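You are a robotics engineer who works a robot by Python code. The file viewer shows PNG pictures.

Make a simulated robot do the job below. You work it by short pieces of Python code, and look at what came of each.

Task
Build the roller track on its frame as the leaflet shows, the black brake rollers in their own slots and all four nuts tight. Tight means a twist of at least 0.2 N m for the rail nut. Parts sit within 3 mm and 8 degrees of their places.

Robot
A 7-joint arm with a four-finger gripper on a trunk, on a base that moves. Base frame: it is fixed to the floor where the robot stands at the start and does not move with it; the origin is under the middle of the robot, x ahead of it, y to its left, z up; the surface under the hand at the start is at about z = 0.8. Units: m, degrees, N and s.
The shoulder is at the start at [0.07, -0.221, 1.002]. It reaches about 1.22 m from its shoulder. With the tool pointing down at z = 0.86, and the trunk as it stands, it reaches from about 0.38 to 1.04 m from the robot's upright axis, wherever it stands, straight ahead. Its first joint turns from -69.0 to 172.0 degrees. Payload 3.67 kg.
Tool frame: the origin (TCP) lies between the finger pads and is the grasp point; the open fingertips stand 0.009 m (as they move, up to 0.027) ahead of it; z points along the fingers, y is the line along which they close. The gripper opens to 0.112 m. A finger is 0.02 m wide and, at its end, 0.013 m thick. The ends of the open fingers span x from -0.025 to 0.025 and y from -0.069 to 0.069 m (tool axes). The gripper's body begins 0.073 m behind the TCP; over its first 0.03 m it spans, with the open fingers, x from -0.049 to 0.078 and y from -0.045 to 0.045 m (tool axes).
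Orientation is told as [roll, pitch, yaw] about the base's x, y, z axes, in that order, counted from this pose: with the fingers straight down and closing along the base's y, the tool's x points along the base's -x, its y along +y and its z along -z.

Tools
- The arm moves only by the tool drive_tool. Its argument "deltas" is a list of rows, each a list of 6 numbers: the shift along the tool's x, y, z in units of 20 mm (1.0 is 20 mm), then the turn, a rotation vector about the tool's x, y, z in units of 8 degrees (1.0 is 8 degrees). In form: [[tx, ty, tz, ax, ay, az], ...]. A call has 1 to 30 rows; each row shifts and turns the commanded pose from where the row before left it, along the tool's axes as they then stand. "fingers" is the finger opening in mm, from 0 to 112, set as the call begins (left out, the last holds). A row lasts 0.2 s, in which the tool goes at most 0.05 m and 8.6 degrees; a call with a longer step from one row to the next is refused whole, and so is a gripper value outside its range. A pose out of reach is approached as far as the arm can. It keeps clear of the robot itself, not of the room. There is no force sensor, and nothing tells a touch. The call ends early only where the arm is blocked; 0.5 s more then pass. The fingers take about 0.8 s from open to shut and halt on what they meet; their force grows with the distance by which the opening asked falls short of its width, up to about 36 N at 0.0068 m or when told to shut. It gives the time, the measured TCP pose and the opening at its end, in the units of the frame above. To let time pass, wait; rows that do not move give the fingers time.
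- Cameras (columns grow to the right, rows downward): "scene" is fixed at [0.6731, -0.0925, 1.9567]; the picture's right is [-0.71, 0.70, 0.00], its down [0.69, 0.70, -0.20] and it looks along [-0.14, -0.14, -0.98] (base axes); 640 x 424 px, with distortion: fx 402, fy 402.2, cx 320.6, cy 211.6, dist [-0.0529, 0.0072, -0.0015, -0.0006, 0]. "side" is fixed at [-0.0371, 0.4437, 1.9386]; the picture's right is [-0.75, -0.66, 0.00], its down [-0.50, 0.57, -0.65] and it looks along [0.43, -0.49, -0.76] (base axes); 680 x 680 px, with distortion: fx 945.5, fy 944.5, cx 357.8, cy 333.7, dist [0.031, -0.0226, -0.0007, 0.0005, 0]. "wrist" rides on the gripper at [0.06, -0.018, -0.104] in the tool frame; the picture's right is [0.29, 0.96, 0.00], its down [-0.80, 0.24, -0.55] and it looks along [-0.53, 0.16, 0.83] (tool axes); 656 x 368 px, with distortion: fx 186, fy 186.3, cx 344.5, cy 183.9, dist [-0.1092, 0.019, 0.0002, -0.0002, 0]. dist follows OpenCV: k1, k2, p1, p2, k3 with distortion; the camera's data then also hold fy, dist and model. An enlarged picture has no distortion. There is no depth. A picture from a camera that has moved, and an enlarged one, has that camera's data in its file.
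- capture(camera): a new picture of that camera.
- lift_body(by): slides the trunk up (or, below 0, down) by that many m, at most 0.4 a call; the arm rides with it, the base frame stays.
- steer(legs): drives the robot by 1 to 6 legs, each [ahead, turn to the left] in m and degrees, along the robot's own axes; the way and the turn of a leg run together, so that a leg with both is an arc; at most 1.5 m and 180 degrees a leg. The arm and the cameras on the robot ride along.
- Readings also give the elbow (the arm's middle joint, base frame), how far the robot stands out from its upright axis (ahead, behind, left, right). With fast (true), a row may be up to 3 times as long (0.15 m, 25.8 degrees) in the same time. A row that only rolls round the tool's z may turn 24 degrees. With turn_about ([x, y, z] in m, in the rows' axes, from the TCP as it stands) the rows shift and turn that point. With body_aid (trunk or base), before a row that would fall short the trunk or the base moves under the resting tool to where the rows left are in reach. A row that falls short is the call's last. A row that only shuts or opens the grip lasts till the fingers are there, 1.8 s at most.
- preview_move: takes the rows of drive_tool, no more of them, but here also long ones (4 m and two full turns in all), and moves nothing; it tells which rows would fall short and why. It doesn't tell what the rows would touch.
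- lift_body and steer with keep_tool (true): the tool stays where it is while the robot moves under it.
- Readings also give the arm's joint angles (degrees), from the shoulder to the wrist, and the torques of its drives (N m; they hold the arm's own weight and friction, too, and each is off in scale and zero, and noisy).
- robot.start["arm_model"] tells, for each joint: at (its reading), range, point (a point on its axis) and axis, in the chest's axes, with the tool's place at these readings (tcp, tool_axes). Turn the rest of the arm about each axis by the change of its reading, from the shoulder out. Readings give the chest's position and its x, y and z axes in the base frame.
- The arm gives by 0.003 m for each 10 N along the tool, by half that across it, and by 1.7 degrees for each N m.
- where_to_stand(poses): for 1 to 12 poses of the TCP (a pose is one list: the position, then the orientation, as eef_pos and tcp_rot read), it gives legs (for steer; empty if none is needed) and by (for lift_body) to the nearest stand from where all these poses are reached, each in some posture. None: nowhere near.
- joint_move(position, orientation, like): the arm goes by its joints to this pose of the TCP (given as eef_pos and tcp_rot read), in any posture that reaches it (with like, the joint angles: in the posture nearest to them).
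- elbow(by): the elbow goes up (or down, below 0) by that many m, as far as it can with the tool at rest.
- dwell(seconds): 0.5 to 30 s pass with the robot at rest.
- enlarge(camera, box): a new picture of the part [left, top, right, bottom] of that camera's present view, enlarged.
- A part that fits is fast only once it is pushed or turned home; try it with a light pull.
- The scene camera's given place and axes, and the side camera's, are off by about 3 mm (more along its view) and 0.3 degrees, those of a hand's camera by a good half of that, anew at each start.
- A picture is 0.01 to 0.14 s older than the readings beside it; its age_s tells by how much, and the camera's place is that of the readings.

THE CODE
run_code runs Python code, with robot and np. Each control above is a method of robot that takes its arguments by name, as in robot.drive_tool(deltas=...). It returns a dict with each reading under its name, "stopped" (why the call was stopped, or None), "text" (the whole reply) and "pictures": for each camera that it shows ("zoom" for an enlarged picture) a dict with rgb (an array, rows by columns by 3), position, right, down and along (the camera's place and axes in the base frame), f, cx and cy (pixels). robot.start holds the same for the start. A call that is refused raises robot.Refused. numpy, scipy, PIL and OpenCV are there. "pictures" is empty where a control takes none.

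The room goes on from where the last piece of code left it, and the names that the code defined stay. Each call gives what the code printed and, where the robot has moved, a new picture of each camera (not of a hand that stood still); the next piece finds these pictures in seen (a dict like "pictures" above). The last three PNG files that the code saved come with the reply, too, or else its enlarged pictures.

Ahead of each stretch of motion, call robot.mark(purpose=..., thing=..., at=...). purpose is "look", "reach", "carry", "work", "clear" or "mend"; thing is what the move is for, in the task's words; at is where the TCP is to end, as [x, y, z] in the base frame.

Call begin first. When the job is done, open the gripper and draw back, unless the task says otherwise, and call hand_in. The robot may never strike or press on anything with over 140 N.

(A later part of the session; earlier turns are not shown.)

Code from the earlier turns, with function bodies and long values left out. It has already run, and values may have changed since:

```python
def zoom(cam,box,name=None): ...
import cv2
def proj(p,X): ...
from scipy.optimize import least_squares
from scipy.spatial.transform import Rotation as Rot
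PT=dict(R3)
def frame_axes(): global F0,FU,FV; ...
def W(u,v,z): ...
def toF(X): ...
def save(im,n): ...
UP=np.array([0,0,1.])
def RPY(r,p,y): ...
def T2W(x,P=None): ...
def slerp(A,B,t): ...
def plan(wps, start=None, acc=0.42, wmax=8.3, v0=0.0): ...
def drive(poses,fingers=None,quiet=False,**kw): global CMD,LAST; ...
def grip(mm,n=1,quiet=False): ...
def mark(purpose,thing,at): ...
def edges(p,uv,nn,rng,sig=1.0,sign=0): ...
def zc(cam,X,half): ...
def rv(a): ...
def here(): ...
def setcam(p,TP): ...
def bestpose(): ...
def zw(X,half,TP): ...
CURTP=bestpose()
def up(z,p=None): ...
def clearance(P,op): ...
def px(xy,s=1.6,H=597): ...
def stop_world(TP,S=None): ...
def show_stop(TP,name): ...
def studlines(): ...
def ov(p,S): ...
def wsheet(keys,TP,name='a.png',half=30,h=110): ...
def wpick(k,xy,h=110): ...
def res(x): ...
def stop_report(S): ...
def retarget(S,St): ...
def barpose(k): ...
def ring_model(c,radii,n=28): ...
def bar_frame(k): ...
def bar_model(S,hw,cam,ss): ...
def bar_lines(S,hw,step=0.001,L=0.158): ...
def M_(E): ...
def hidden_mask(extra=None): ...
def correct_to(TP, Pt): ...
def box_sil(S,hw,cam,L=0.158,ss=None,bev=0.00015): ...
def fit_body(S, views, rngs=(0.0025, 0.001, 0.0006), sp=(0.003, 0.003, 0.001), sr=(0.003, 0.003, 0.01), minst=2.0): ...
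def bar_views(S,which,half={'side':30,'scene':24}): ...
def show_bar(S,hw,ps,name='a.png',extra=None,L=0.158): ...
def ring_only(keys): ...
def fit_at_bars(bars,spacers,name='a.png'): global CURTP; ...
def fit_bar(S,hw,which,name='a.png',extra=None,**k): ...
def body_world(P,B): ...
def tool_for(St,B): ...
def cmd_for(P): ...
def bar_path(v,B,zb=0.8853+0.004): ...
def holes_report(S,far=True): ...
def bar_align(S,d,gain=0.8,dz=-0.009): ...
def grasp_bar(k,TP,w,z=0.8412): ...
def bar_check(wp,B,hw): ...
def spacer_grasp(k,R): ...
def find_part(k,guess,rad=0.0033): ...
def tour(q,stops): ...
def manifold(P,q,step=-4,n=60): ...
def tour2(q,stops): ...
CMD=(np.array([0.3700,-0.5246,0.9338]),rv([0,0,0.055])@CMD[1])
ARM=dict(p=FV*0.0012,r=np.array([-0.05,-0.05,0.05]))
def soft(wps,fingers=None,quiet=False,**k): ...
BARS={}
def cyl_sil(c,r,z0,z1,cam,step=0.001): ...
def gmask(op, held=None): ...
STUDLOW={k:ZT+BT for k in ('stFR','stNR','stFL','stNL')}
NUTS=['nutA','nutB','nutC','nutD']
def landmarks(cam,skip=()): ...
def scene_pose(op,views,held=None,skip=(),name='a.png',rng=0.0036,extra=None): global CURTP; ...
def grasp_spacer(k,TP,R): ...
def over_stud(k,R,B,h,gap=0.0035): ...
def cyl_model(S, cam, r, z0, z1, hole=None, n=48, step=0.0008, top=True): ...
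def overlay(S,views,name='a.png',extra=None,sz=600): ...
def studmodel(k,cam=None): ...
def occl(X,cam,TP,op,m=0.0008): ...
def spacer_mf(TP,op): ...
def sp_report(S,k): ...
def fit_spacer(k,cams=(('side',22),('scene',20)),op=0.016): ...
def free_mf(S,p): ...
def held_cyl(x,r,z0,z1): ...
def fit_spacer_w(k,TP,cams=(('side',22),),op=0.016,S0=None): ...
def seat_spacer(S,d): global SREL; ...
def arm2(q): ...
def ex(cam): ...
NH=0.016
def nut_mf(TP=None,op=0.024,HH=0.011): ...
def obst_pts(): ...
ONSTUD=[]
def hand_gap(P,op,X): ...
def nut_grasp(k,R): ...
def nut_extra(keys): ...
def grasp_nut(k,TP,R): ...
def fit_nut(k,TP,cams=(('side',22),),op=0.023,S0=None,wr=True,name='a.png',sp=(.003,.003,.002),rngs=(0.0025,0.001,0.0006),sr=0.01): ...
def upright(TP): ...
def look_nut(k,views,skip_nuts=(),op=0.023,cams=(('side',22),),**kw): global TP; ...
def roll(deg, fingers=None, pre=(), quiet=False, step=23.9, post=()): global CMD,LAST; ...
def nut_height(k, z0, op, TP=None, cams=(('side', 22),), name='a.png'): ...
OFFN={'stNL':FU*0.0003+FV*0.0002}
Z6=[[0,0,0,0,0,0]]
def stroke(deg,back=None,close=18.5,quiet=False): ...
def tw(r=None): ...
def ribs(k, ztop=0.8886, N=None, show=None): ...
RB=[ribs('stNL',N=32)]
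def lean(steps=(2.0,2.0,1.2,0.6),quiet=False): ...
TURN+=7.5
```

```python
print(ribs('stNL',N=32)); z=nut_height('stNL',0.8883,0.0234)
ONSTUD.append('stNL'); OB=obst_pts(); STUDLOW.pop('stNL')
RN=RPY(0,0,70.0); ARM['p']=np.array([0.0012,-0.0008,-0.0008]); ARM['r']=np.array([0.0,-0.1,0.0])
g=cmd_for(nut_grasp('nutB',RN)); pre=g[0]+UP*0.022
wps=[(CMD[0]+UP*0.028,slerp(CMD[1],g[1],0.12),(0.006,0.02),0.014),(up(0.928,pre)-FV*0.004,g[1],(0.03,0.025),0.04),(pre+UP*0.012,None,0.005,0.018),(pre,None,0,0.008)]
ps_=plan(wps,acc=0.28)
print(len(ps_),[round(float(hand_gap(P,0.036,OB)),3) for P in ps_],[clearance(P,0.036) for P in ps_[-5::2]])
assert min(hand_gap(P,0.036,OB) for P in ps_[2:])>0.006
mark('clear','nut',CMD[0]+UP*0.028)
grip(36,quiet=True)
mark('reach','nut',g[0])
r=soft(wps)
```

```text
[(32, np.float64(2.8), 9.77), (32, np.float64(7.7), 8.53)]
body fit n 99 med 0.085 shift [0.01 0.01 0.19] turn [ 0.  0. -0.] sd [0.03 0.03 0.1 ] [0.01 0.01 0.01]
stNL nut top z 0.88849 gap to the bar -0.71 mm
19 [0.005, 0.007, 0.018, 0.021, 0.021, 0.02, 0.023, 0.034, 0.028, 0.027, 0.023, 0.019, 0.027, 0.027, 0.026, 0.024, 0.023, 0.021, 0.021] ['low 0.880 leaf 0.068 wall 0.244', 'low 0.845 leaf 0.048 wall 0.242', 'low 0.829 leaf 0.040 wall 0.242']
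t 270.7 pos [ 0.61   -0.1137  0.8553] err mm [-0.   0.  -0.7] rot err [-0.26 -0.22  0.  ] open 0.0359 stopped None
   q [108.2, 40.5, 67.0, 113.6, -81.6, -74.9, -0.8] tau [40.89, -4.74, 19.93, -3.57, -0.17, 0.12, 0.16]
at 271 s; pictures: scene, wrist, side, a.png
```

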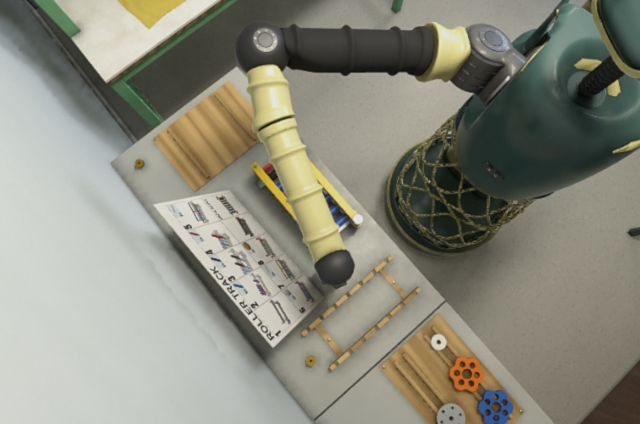

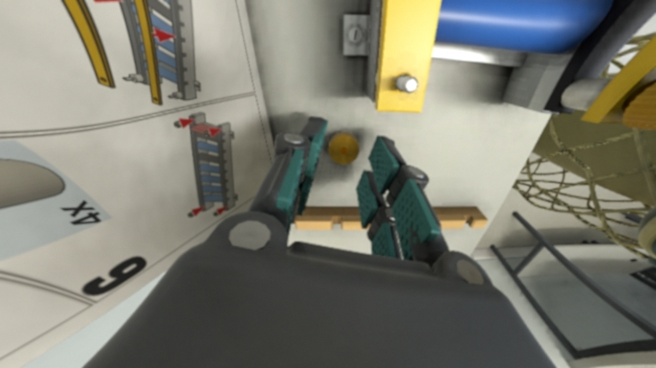

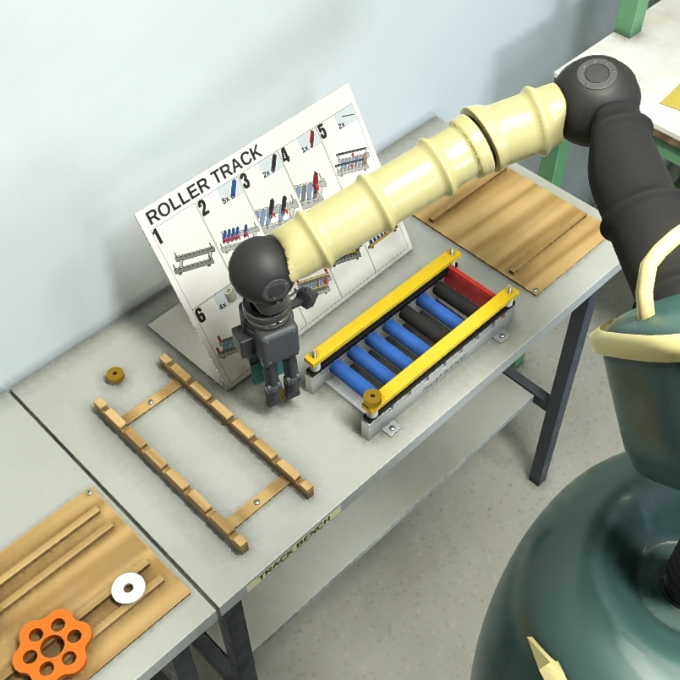

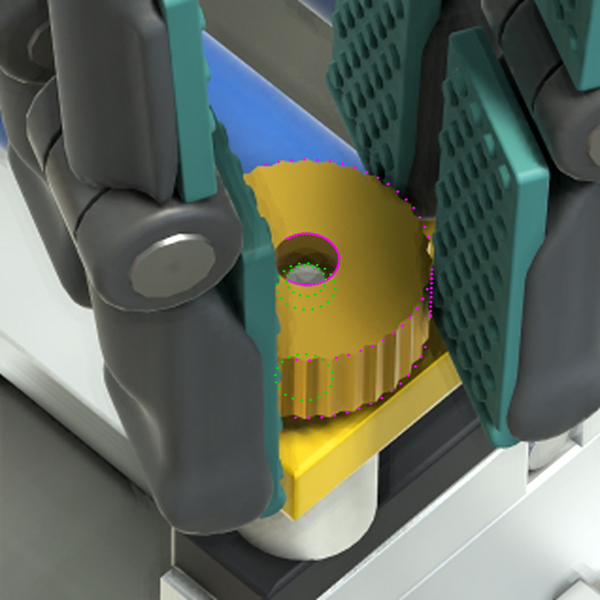

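```python
TP=scene_pose(0.036,[(PT['nutB'],45),(W(-0.15,0.059,0.875),55),(W(-0.11,0.059,0.875),55),(W(-0.15,-0.059,0.875),60)],extra=nut_extra(['nutB']))
print('target minus now mm (u,v,z)',[round(float((nut_grasp('nutB',RN)[0]-TP[0])@a*1e3),2) for a in (FU,FV,UP)])
save(zoom('wrist',[560,60,656,140])['rgb'],'b.png')
V=[(zc(cam,up(0.884,PT['stNL']),18),nut_mf(HH=0.010)) for cam in ('side','scene')]
S_=fit_body((up(0.8885,PT['stNL']),np.eye(3)),V,sp=(.003,.003,.003),sr=(.01,.01,1e-4),rngs=(0.001,0.0006)); overlay(S_,V,'c.png'); print(S_[0],np.round((toF(S_[0])-toF(PT['stNL']))*1e3,2))
YN=fit_bar(BARS['yn'],0.010,[('side',1),('scene',1),('side',-1),('scene',-1)],name='t.png'); holes_report(YN,False)
```

```text
cam-pose minus cmd mm [-0.16  1.   -1.79] rot [-0.19 -0.19  0.01]  reading minus cam [ 0.12 -0.96  1.1 ]
edgefit n 213 med 0.140 minus cmd: frame mm [ 0.5   1.34 -1.32] rot [-0.16 -0.15 -0.02]
target minus now mm (u,v,z) [0.21, -0.09, -21.48]
body fit n 318 med 0.108 shift [ 0.25 -0.06  0.11] turn [0.12 0.38 0.  ] sd [0.04 0.04 0.09] [0.38 0.38 0.01]
[ 0.4655 -0.1615  0.8886] [0.05 0.25 3.32]
body fit n 147 med 0.127 shift [-0.17 -0.41 -0.4 ] turn [ 0.04 -0.3  -0.06] sd [0.11 0.06 0.14] [0.17 0.04 0.02]
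stNR hole minus stud mm (u,v,z) [  0.01  -0.46 -19.7 ]
stNL hole minus stud mm (u,v,z) [  0.37  -0.13 -21.27]
at 271 s; pictures: b.png, c.png, t.png
```

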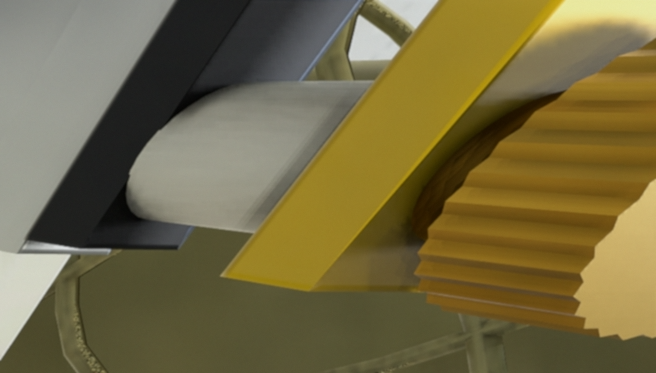

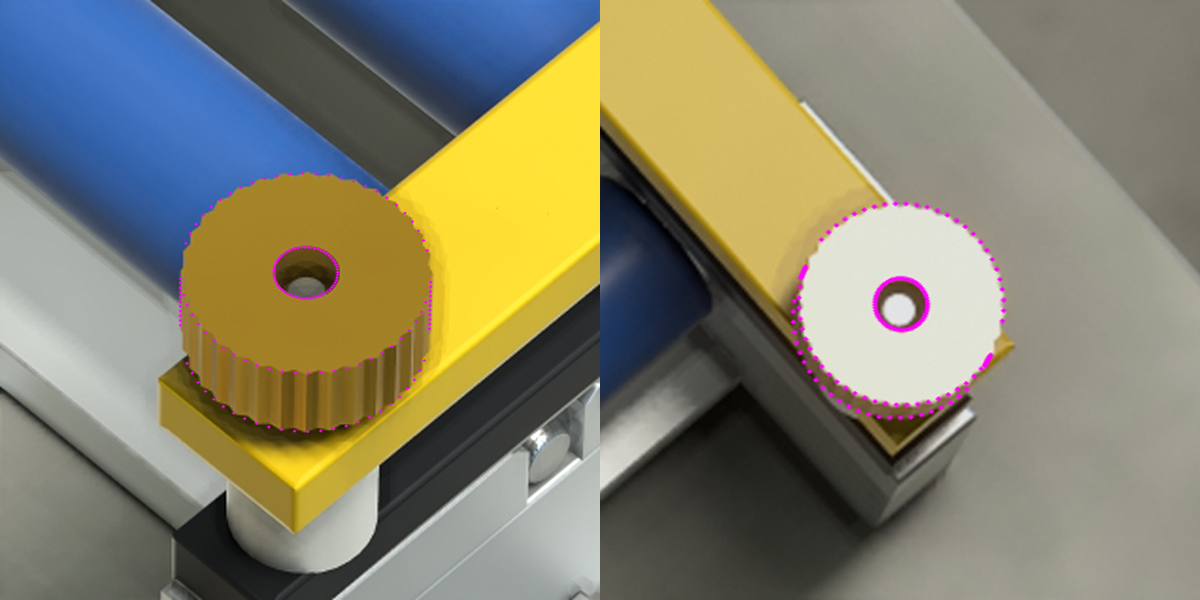

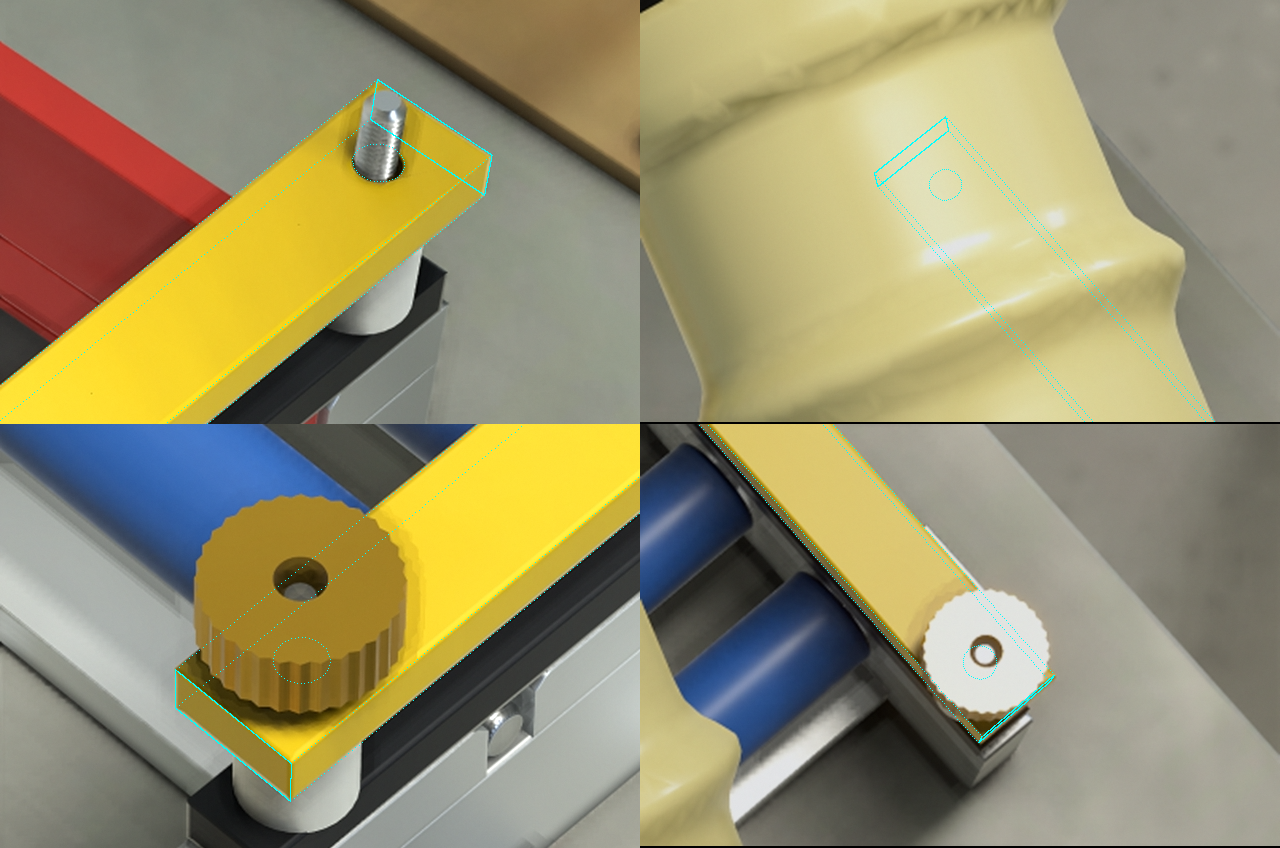

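```python
r=grasp_nut('nutB',TP,RN)
assert 0.021<r['opening']<0.027
NUTS.remove('nutB')
NREL=PT['nutB']-CMD[0]
Rp=RPY(0,0,137.0)
tgt=PT['stFL']+UP*(0.004+NH)-NREL
mark('carry','nut',tgt-UP*0.013)
wps=[(CMD[0]+UP*0.045,slerp(CMD[1],Rp,0.1),(0.01,0.02),0.02),(up(tgt[2]+0.012,CMD[0])+FU*0.004,slerp(CMD[1],Rp,0.5),0.02,0.025),(tgt+UP*0.010,Rp,(0.015,0.008),0.025),(tgt,None,0,0.007)]
ps_=plan(wps,acc=0.28); print(len(ps_),[round(float(hand_gap(P,0.024,OB)),3) for P in ps_],[clearance(P,0.024)[10:20] for P in ps_])
assert min(hand_gap(P,0.024,OB) for P in ps_)>0.008
r=soft(wps)
```

```text
t 272.6 pos [ 0.6092 -0.1134  0.8344] err mm [-0.7  0.6 -0.1] rot err [-0.22 -0.02 -0.02] open 0.0231 stopped None
   q [107.1, 40.5, 66.3, 113.6, -82.6, -73.7, -0.8] tau [40.29, -4.51, 19.71, -3.53, -0.12, 0.1, 0.15]
13 [0.019, 0.018, 0.02, 0.018, 0.016, 0.025, 0.026, 0.024, 0.023, 0.023, 0.022, 0.021, 0.017] ['leaf 0.038', 'leaf 0.047', 'leaf 0.057', 'leaf 0.066', 'leaf 0.075', 'leaf 0.081', 'leaf 0.086', 'leaf 0.090', 'leaf 0.094', 'leaf 0.097', 'leaf 0.100', 'leaf 0.100', 'leaf 0.097']
t 275.6 pos [ 0.5821 -0.1685  0.9228] err mm [ 0.2  0.2 -1.8] rot err [0.  0.  0.1] open 0.0231 stopped None
   q [110.3, 49.1, 73.2, 118.1, -78.9, -82.8, -70.7] tau [37.54, -7.02, 20.36, -4.24, -0.02, -0.01, 0.22]
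at 276 s; pictures: scene, wrist, side
```

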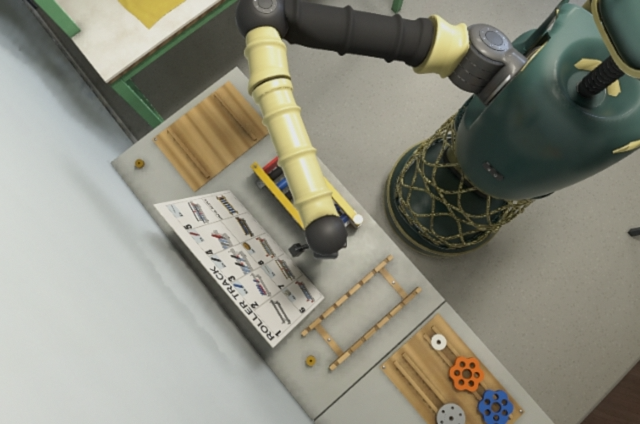

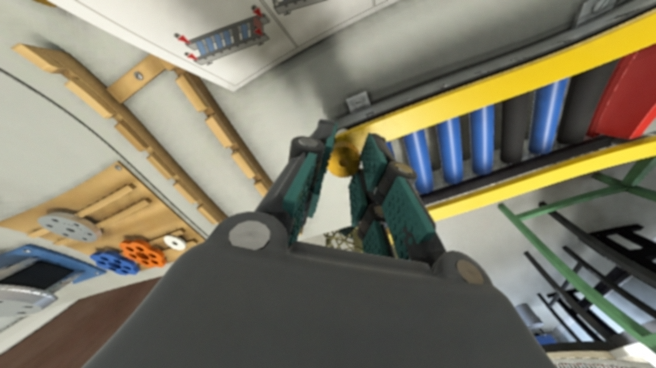

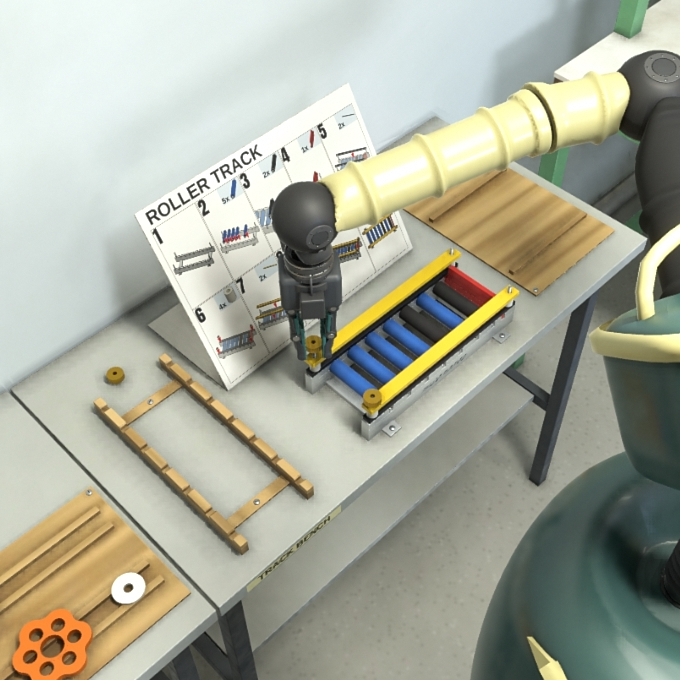

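```python
def joint_nut(k,views,cams=(('side',22),),op=0.023,N0=np.array([0,-0.0003,0.0183]),extra=None):
    global CURTP
    here(); b=bestpose(); T0=(b[0]+0.6*ARM['p'],b[1]); CURTP=T0; camp=setcam(seen['wrist'],T0)['position']
    M=M_(landmarks(camp)+(extra(camp) if extra else [])); ok=gmask(op,held_cyl(0,0.014,0.017,0.035))(None,M[0]); M=[m[ok] for m in M]
    wp_=[zw(X,h,T0) for X,h in views]; c=T2W(N0,T0)-UP*0.008; wn=zw(c,55,T0); fx=[zc(cam,c,h) for cam,h in cams]
    def un(x):
        T=(T0[0]+x[:3],Rot.from_rotvec(x[3:6]).as_matrix()@T0[1]); return T,(T2W(N0+x[6:9],T),Rot.from_rotvec(np.r_[x[9:11],0]).as_matrix())
    def camof(p,isw,T): return setcam(p,T) if isw else p
    x=np.zeros(11); pri=np.r_[[.0012]*3,[.0015]*3,.0006,.0004,.001,.008,.008]
    for rg in (0.0025,0.0012,0.0007,0.0006):
        T,Sx=un(x); D=[]
        for p,isw,isn in [(p,1,0) for p in wp_]+[(wn,1,1)]+[(p,0,1) for p in fx]:
            q=camof(p,isw,T)
            if isn: Xl,N,Tt=nut_mf(T,op,0.010)(Sx,q); X=T2W(Xl,Sx)
            else: X,N,Tt=M; Xl=X
            if len(X)<3: continue
            uv=proj(q,X); n=proj(q,X+N*1e-3)-uv; t=proj(q,X+Tt*1e-3)-uv; t/=np.linalg.norm(t,axis=1)[:,None]; n-=t*(n*t).sum(1)[:,None]; n/=np.linalg.norm(n,axis=1)[:,None]
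            dep=(X-q['position'])@q['along']; kk=q['f']/dep*1e-3; H,Wd=p['rgb'].shape[:2]
            i=np.where((dep>0.02)&(uv[:,0]>8)&(uv[:,0]<Wd-8)&(uv[:,1]>8)&(uv[:,1]<H-8))[0]
            if not len(i): continue
            R_=max(2,np.median(kk[i])*1e3*rg); o,st=edges(p,uv[i],n[i],R_); g=(st>2)&(np.abs(o)<R_-.3); i=i[g]
            if len(i): D.append((p,isw,isn,Xl[i],uv[i]+o[g][:,None]*n[i],n[i],kk[i]))
        def raw(x):
            T,Sx=un(x); return np.concatenate([((np.atleast_2d(proj(camof(p,isw,T),T2W(Xl,Sx) if isn else Xl))-m)*n).sum(1)/kk for p,isw,isn,Xl,m,n,kk in D])
        def res(x):
            R=raw(x)/(.2*rg/.0006); return np.r_[np.sign(R)*np.sqrt(np.log1p(R*R))*.5,x/pri]
        s=least_squares(res,x,x_scale=1e-3); x=s.x
    T,Sx=un(x); sd=np.sqrt(np.diag(np.linalg.inv(s.jac.T@s.jac)))
    overlay(Sx,[(p,nut_mf(T,op,0.010)) for p in fx+[setcam(wn,T)]],'a.png',extra=studmodel(k),sz=600)
    ims=[]
    for p in wp_:
        im=p['rgb'].copy()
        for a in np.atleast_2d(proj(setcam(p,T),M[0])):
            if 0<=a[0]<656 and 0<=a[1]<im.shape[0]: cv2.circle(im,(int(round(a[0])),int(round(a[1]))),1,(255,0,255),-1)
        ims.append(cv2.resize(im,(656,370)))
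    if len(ims)%2: ims.append(ims[0]*0)
    save(np.vstack([np.hstack(ims[i:i+2]) for i in range(0,len(ims),2)]),'b.png')
    d=T2W([0,0,-NH],Sx)-PT[k]
    print('n',len(s.fun)-11,'med %.3f'%np.median(np.abs(raw(x))),'tool minus cmd',np.round([(T[0]-CMD[0])@a*1e3 for a in (FU,FV,UP)],2),'sd',np.round(sd[:3]*1e3,2),'in tool',np.round((N0+x[6:9])*1e3,2))
    print('nut bottom minus stud tip (u,v,z) mm',np.round([d@a*1e3 for a in (FU,FV,UP)],2),'axis',np.round(Sx[1][:,2],4),'tool z',np.round(T[1][:,2],4))
    return T,Sx,d
TP,S,d=joint_nut('stFL',[(W(-0.11,0.059,0.873),55),(W(-0.04,0.059,0.873),65),(W(-0.02,-0.059,0.873),60),(W(0.06,0.059,0.873),65)])
```

```text
cam-pose minus cmd mm [-0.11  0.52 -2.26] rot [0.03 0.1  0.05]  reading minus cam [ 0.31 -0.31  0.48]
n 492 med 0.112 tool minus cmd [ 0.52  1.27 -1.74] sd [0.1  0.14 0.29] in tool [ 0.14 -0.37 17.36]
nut bottom minus stud tip (u,v,z) mm [-0.23  0.21  4.21] axis [ 0.0023 -0.002   1.    ] tool z [-0.0015  0.0012 -1.    ]
at 276 s; pictures: a.png, b.png
```

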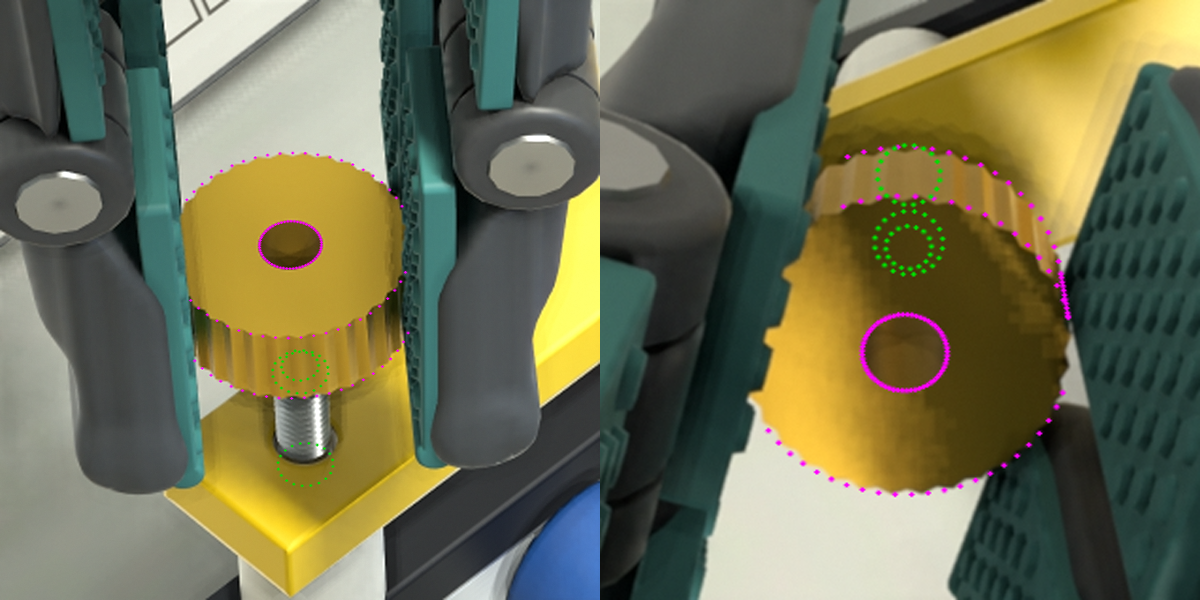

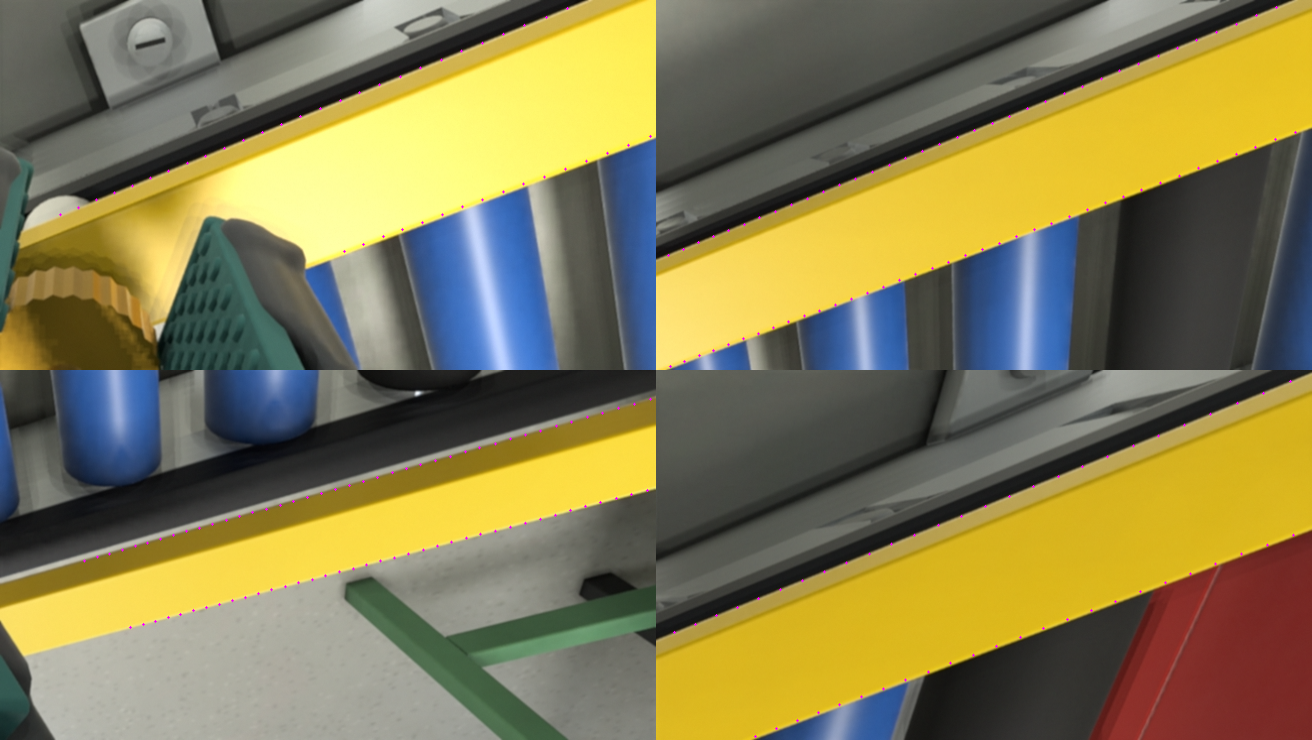

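```python
def put_on(TP,S,d,back):
    Ru=upright(TP); sh=TP[1]@np.array([0,0,0.034])-np.array([0,0,-0.034]); p0=CMD[0]-np.r_[d[:2],0]+np.r_[sh[:2],0]
    n=max(4,int(np.ceil(back/8.2))); P=[]; D1=d[2]+0.005
    for i in range(1,n+1):
        f=i/n; P.append((CMD[0]+(p0-CMD[0])*min(1,i/2)-UP*D1*f,slerp((CMD[1]),Ru,min(1,i/2))@rv([0,0,-back*f])))
    for dz in (0.002,0.0037,0.0048): P.append((P[n-1][0]-UP*dz,P[n-1][1]))
    mark('carry','nut',P[-1][0]); return drive(P)
TPo=(TP[0]-CMD[0],TP[1]@CMD[1].T); NREL=S[0]-CMD[0]
r=put_on(TP,S,d,82.0)
```

```text
t 278.3 pos [ 0.5809 -0.1698  0.9114] err mm [-0.7 -0.9  0.8] rot err [ 0.1  -0.27  0.2 ] open 0.0231 stopped None
   q [106.5, 49.7, 76.3, 118.4, -81.4, -84.0, -152.0] tau [34.33, -8.1, 18.08, -1.84, 0.27, 0.26, 0.23]
at 278 s; pictures: scene, wrist, side
```

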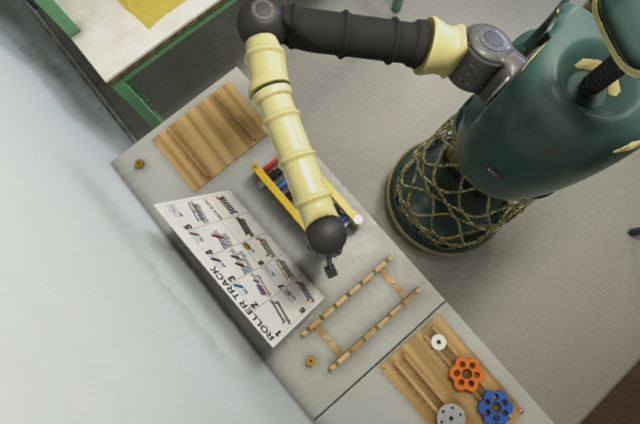

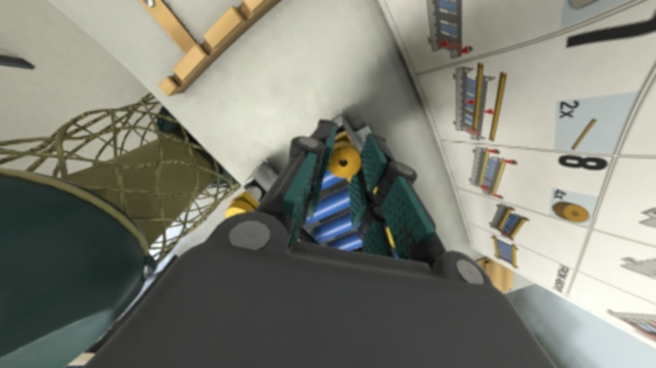

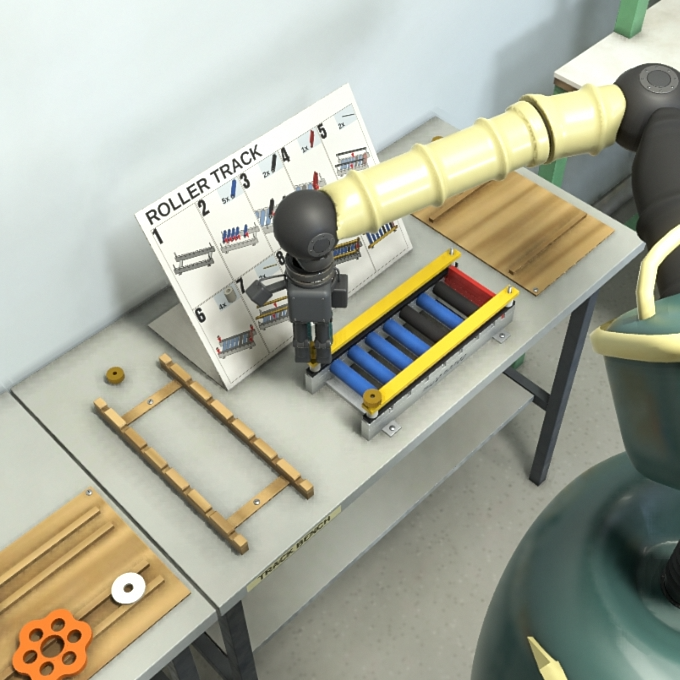

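```python
mark('work','nut',CMD[0])
r=roll(314.0); TURN=314
```

```text
t 281.7 pos [ 0.5827 -0.1687  0.911 ] err mm [1.1 0.2 0.4] rot err [-0.04 -0.   -0.2 ] open 0.0231 stopped None
   q [120.4, 45.7, 59.2, 118.3, -75.0, -73.7, 160.0] tau [34.73, -11.07, 18.36, -3.86, 0.49, 0.04, 0.25]
at 282 s; pictures: scene, wrist, side
```

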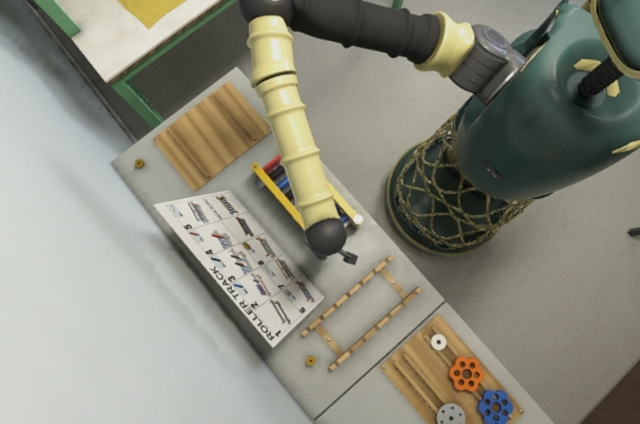

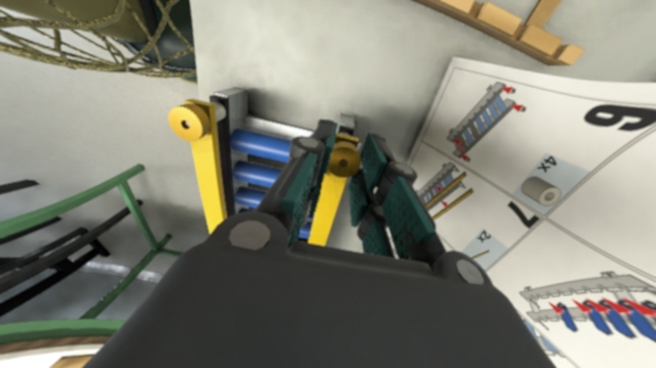

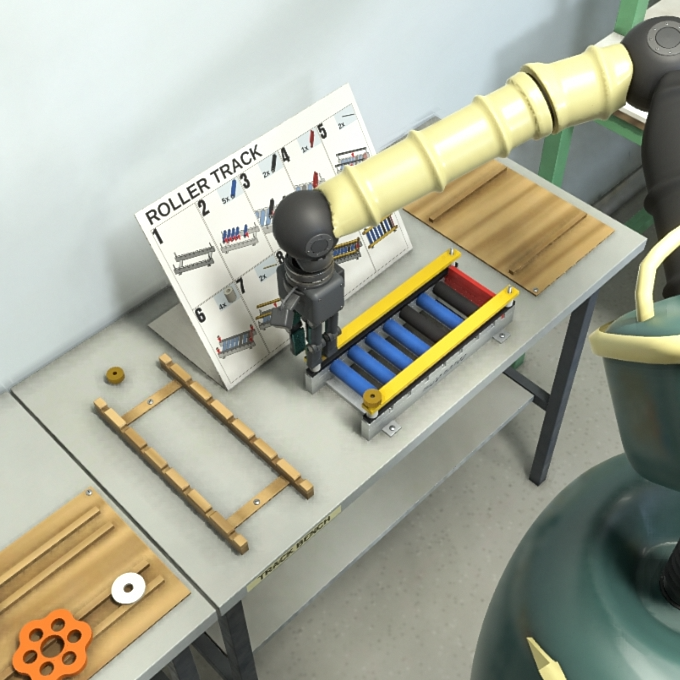

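```python
OFFN['stFL']=np.zeros(3)
z=nut_height('stFL',0.8922,0.023); ribs('stFL',0.892,N=32,show='b.png')
```

```text
body fit n 13 med 0.060 shift [0.   0.   1.22] turn [ 0. -0.  0.] sd [0.03 0.03 1.2 ] [0.01 0.01 0.01]
stFL nut top z 0.89342 gap to the bar 4.22 mm
at 282 s; pictures: a.png, b.png
```

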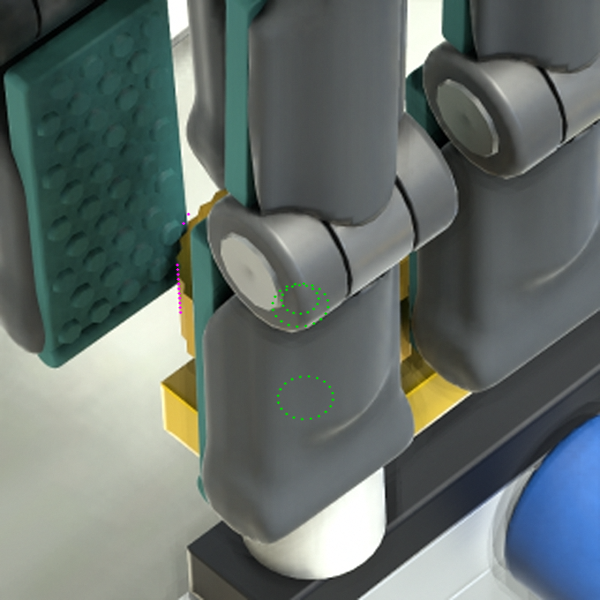

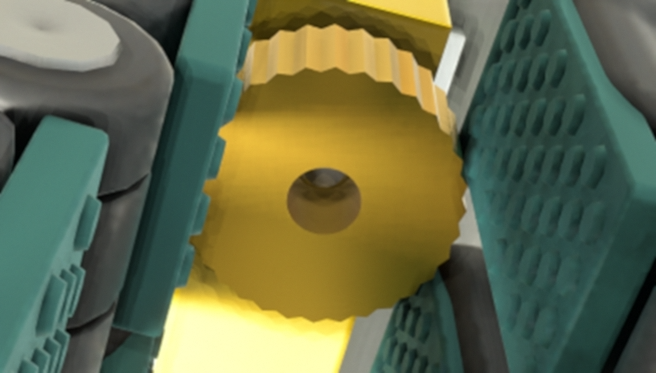

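```python
for i in range(3):
    r=stroke(320,close=17.0,quiet=True); TURN+=320; print(TURN,tw(),r['joint angles'],r['eef_pos'],r['opening'])
    if abs(tw()[0]-0.17)>0.25: break
```

```text
wound back to q7 -158.1 err [-1.4 -0.8  0. ]
634 (0.18, 0.2) [120.8, 45.5, 58.8, 118.3, -75.0, -73.7, 159.6] [0.5824, -0.1696, 0.9093] 0.0234
   wound back to q7 -158.3 err [-0.1 -0.2  1. ]
954 (0.14, 0.2) [119.9, 45.9, 59.5, 118.3, -75.4, -73.9, 159.8] [0.582, -0.1697, 0.9086] 0.0236
   wound back to q7 -158.0 err [-1.3 -0.1  0. ]
1274 (0.16, -0.2) [119.9, 45.9, 59.7, 118.3, -75.3, -74.1, 160.1] [0.5814, -0.1681, 0.9098] 0.0232
at 306 s; pictures: scene, wrist, side
```

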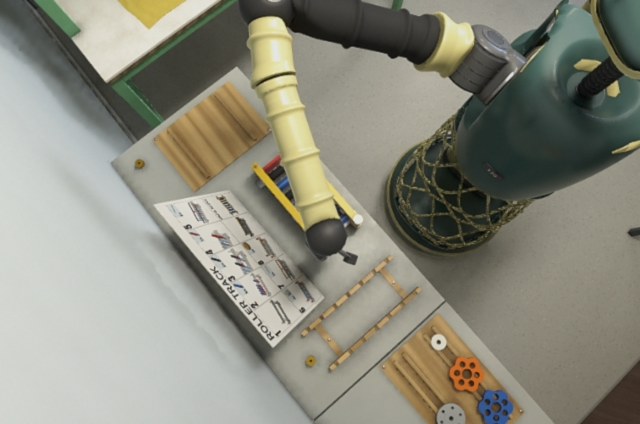

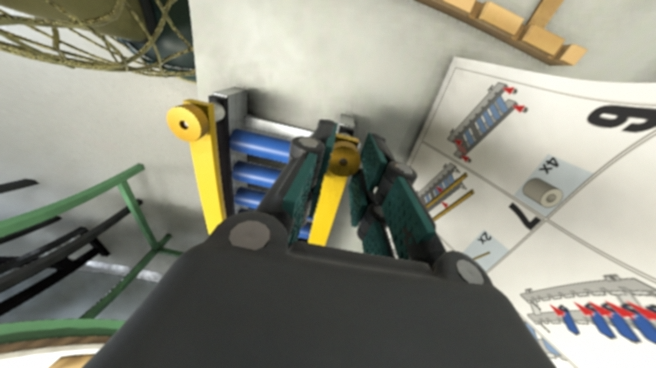

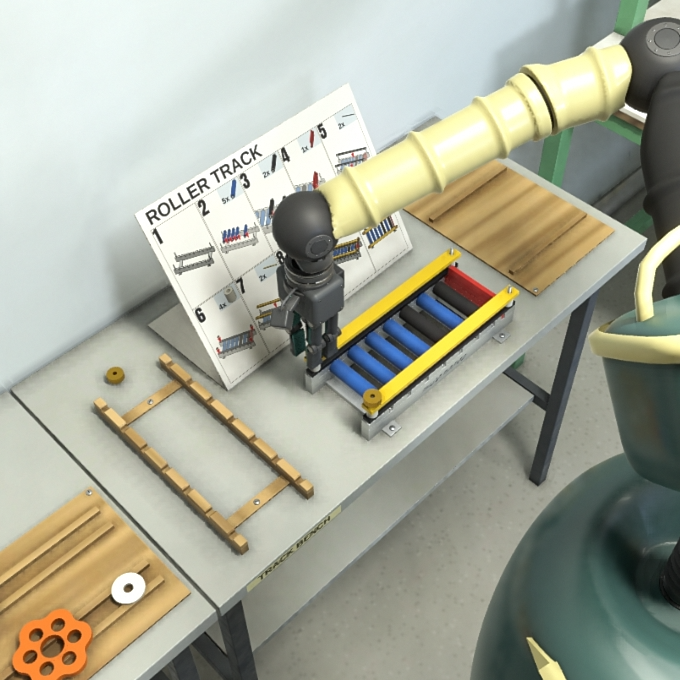

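```python
ribs('stFL',0.8897,N=32,show='b.png')
def finish(total,back=320.0):
    roll(-back,33,pre=Z6,quiet=True)
    slow=[16,12,9,7,5,4,3,1.5,0.5]; rest=total-sum(slow); n=int(np.ceil(rest/23.9+0.5)); w=np.ones(n); w[0]=0.5; a=list(rest*w/w.sum())+slow
    r=roll(a[-1],0,pre=Z6+[[0,0,0,0,0,x/8] for x in a[:-1]]); print('twist reading, lag',tw()); return r
r=finish(222.0); TURN+=222
```

```text
t 313.8 pos [ 0.5814 -0.1683  0.9112] err mm [-0.2  0.6  0.6] rot err [-0.12 -0.12  0.2 ] open 0.0232 stopped None
   q [114.5, 47.8, 66.5, 118.5, -78.3, -78.4, 63.0] tau [37.11, -9.36, 19.77, -3.41, 0.67, 0.15, 0.24]
twist reading, lag (0.24, 0.2)
at 314 s; pictures: scene, wrist, side, b.png
```

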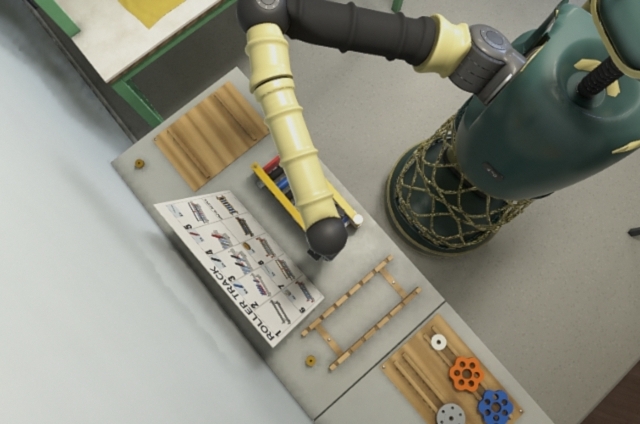

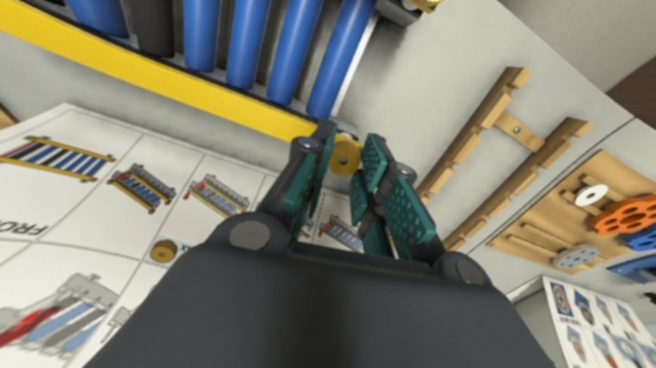

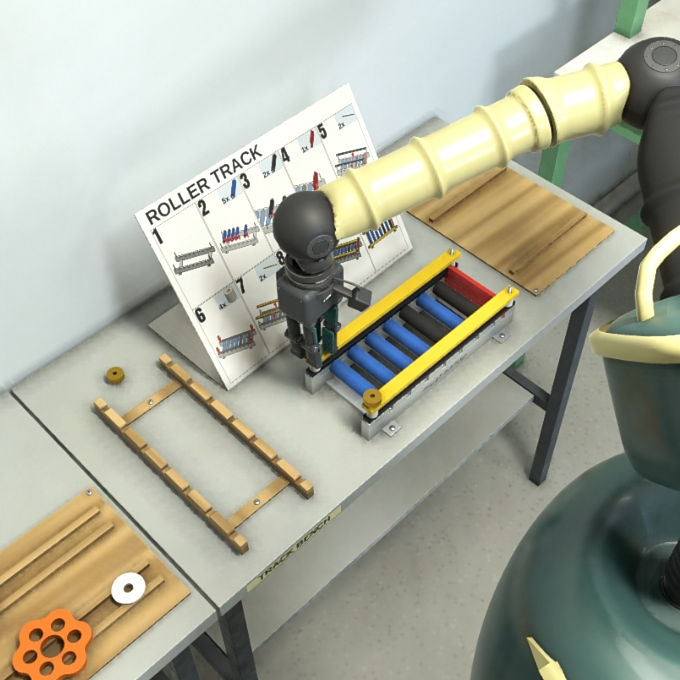

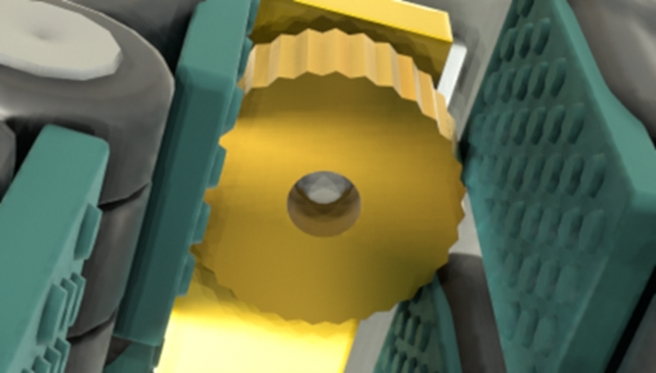

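```python
RB=[ribs('stFL',0.889,N=32,show='b.png')]; z=nut_height('stFL',0.8891,0.023)
r=lean((6,8,6,4,2.5,1.2,0.4)); TURN+=28.1; print(TURN,tw())
```

```text
body fit n 14 med 0.098 shift [-0.   -0.   -0.26] turn [-0.  0. -0.] sd [0.03 0.03 1.27] [0.01 0.01 0.01]
stFL nut top z 0.88884 gap to the bar -0.36 mm
t 315.5 pos [ 0.5813 -0.1682  0.9112] err mm [-0.3  0.7  0.6] rot err [-0.37 -0.15  0.4 ] open 0.0232 stopped None
   q [116.5, 47.1, 64.1, 118.5, -77.4, -77.0, 90.6] tau [35.4, -9.82, 18.56, -3.53, 0.6, 0.21, 0.42]
1524.1 (0.42, 0.4)
at 315 s; pictures: scene, wrist, side, b.png, a.png
```

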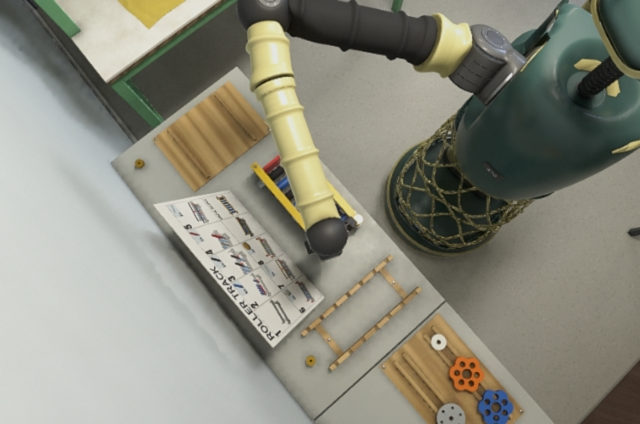

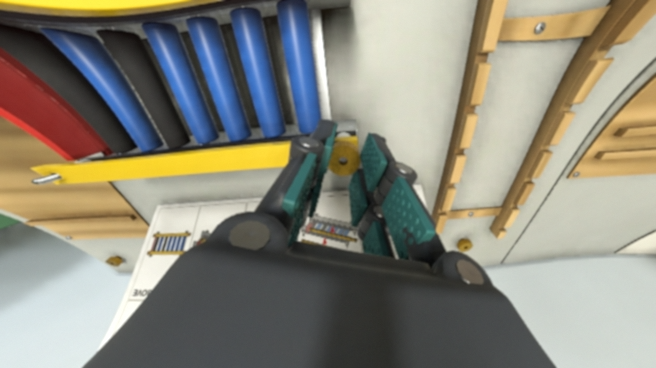

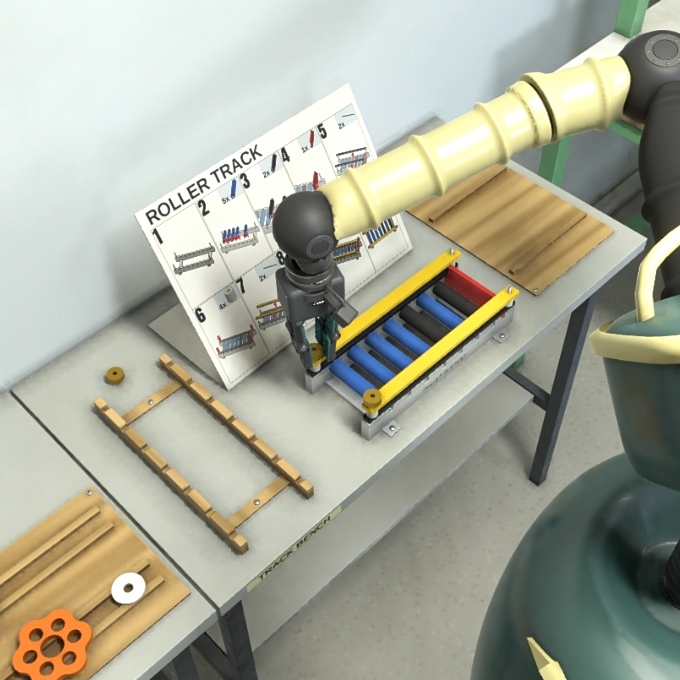

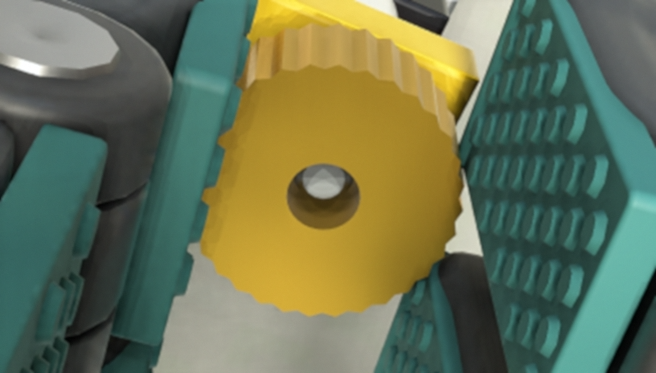

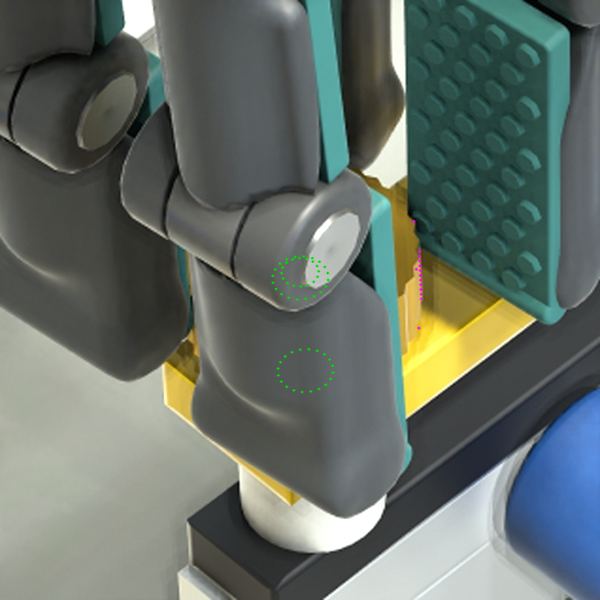

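```python
RB.append(ribs('stFL',0.889,N=32)); print(RB); z=nut_height('stFL',0.8891,0.023)
r=lean((4,5,4,2.4,1.1,0.4)); TURN+=16.9; print(TURN,tw())
```

```text
[[(32, np.float64(2.7), 2.09), (32, np.float64(6.5), 0.91)], [(32, np.float64(2.6), 0.76), (32, np.float64(6.9), 0.36)]]
body fit n 97 med 0.064 shift [ 0.    0.   -0.16] turn [ 0.  0. -0.] sd [0.03 0.03 0.09] [0.01 0.01 0.01]
stFL nut top z 0.88894 gap to the bar -0.26 mm
t 316.9 pos [ 0.5814 -0.1682  0.9111] err mm [-0.2  0.7  0.5] rot err [-0.06 -0.06  0.3 ] open 0.0232 stopped None
   q [116.8, 47.0, 63.6, 118.4, -77.1, -76.6, 107.3] tau [35.59, -9.43, 18.55, -3.8, 0.6, 0.12, 0.42]
1541.0 (0.42, 0.3)
at 317 s; pictures: scene, wrist, side, a.png
```

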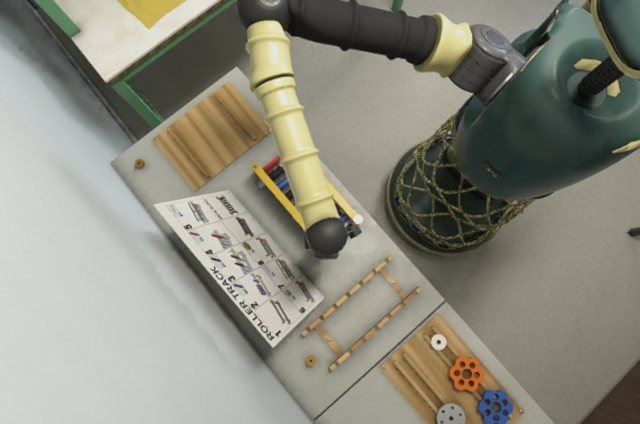

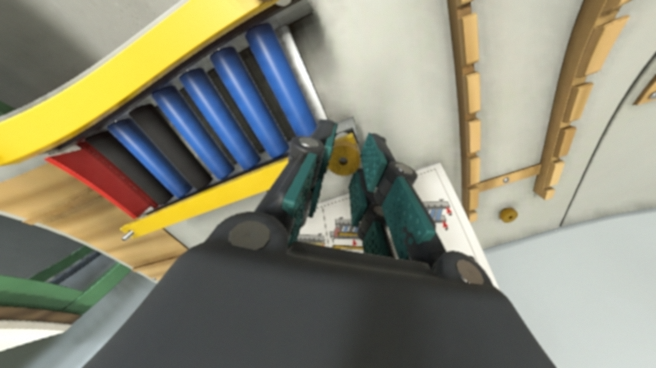

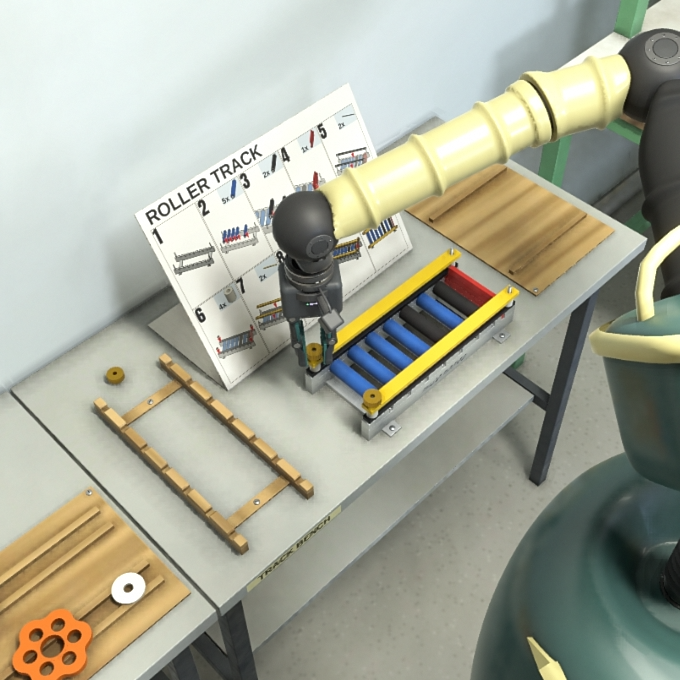

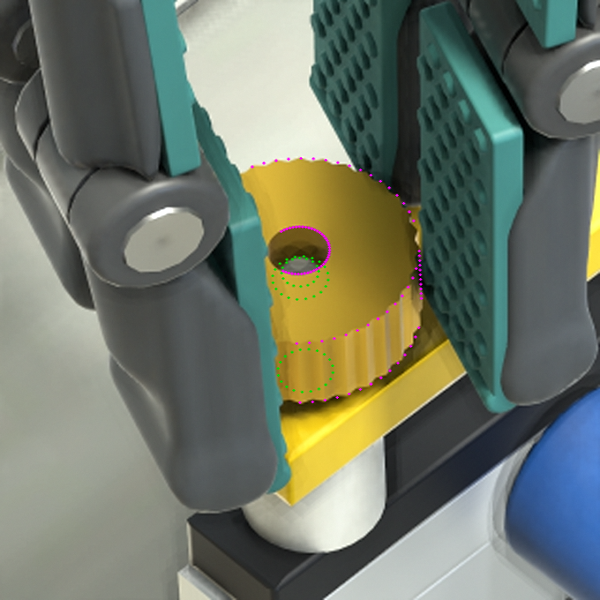

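```python
RB.append(ribs('stFL',0.889,N=32,show='b.png')); print(RB); z=nut_height('stFL',0.8891,0.023)
```

```text
[[(32, np.float64(2.7), 2.09), (32, np.float64(6.5), 0.91)], [(32, np.float64(2.6), 0.76), (32, np.float64(6.9), 0.36)], [(32, np.float64(2.5), 0.12), (32, np.float64(6.5), 10.95)]]
body fit n 122 med 0.083 shift [ 0.    0.   -0.16] turn [ 0.  0. -0.] sd [0.03 0.03 0.08] [0.01 0.01 0.01]
stFL nut top z 0.88894 gap to the bar -0.26 mm
at 317 s; pictures: b.png, a.png
```

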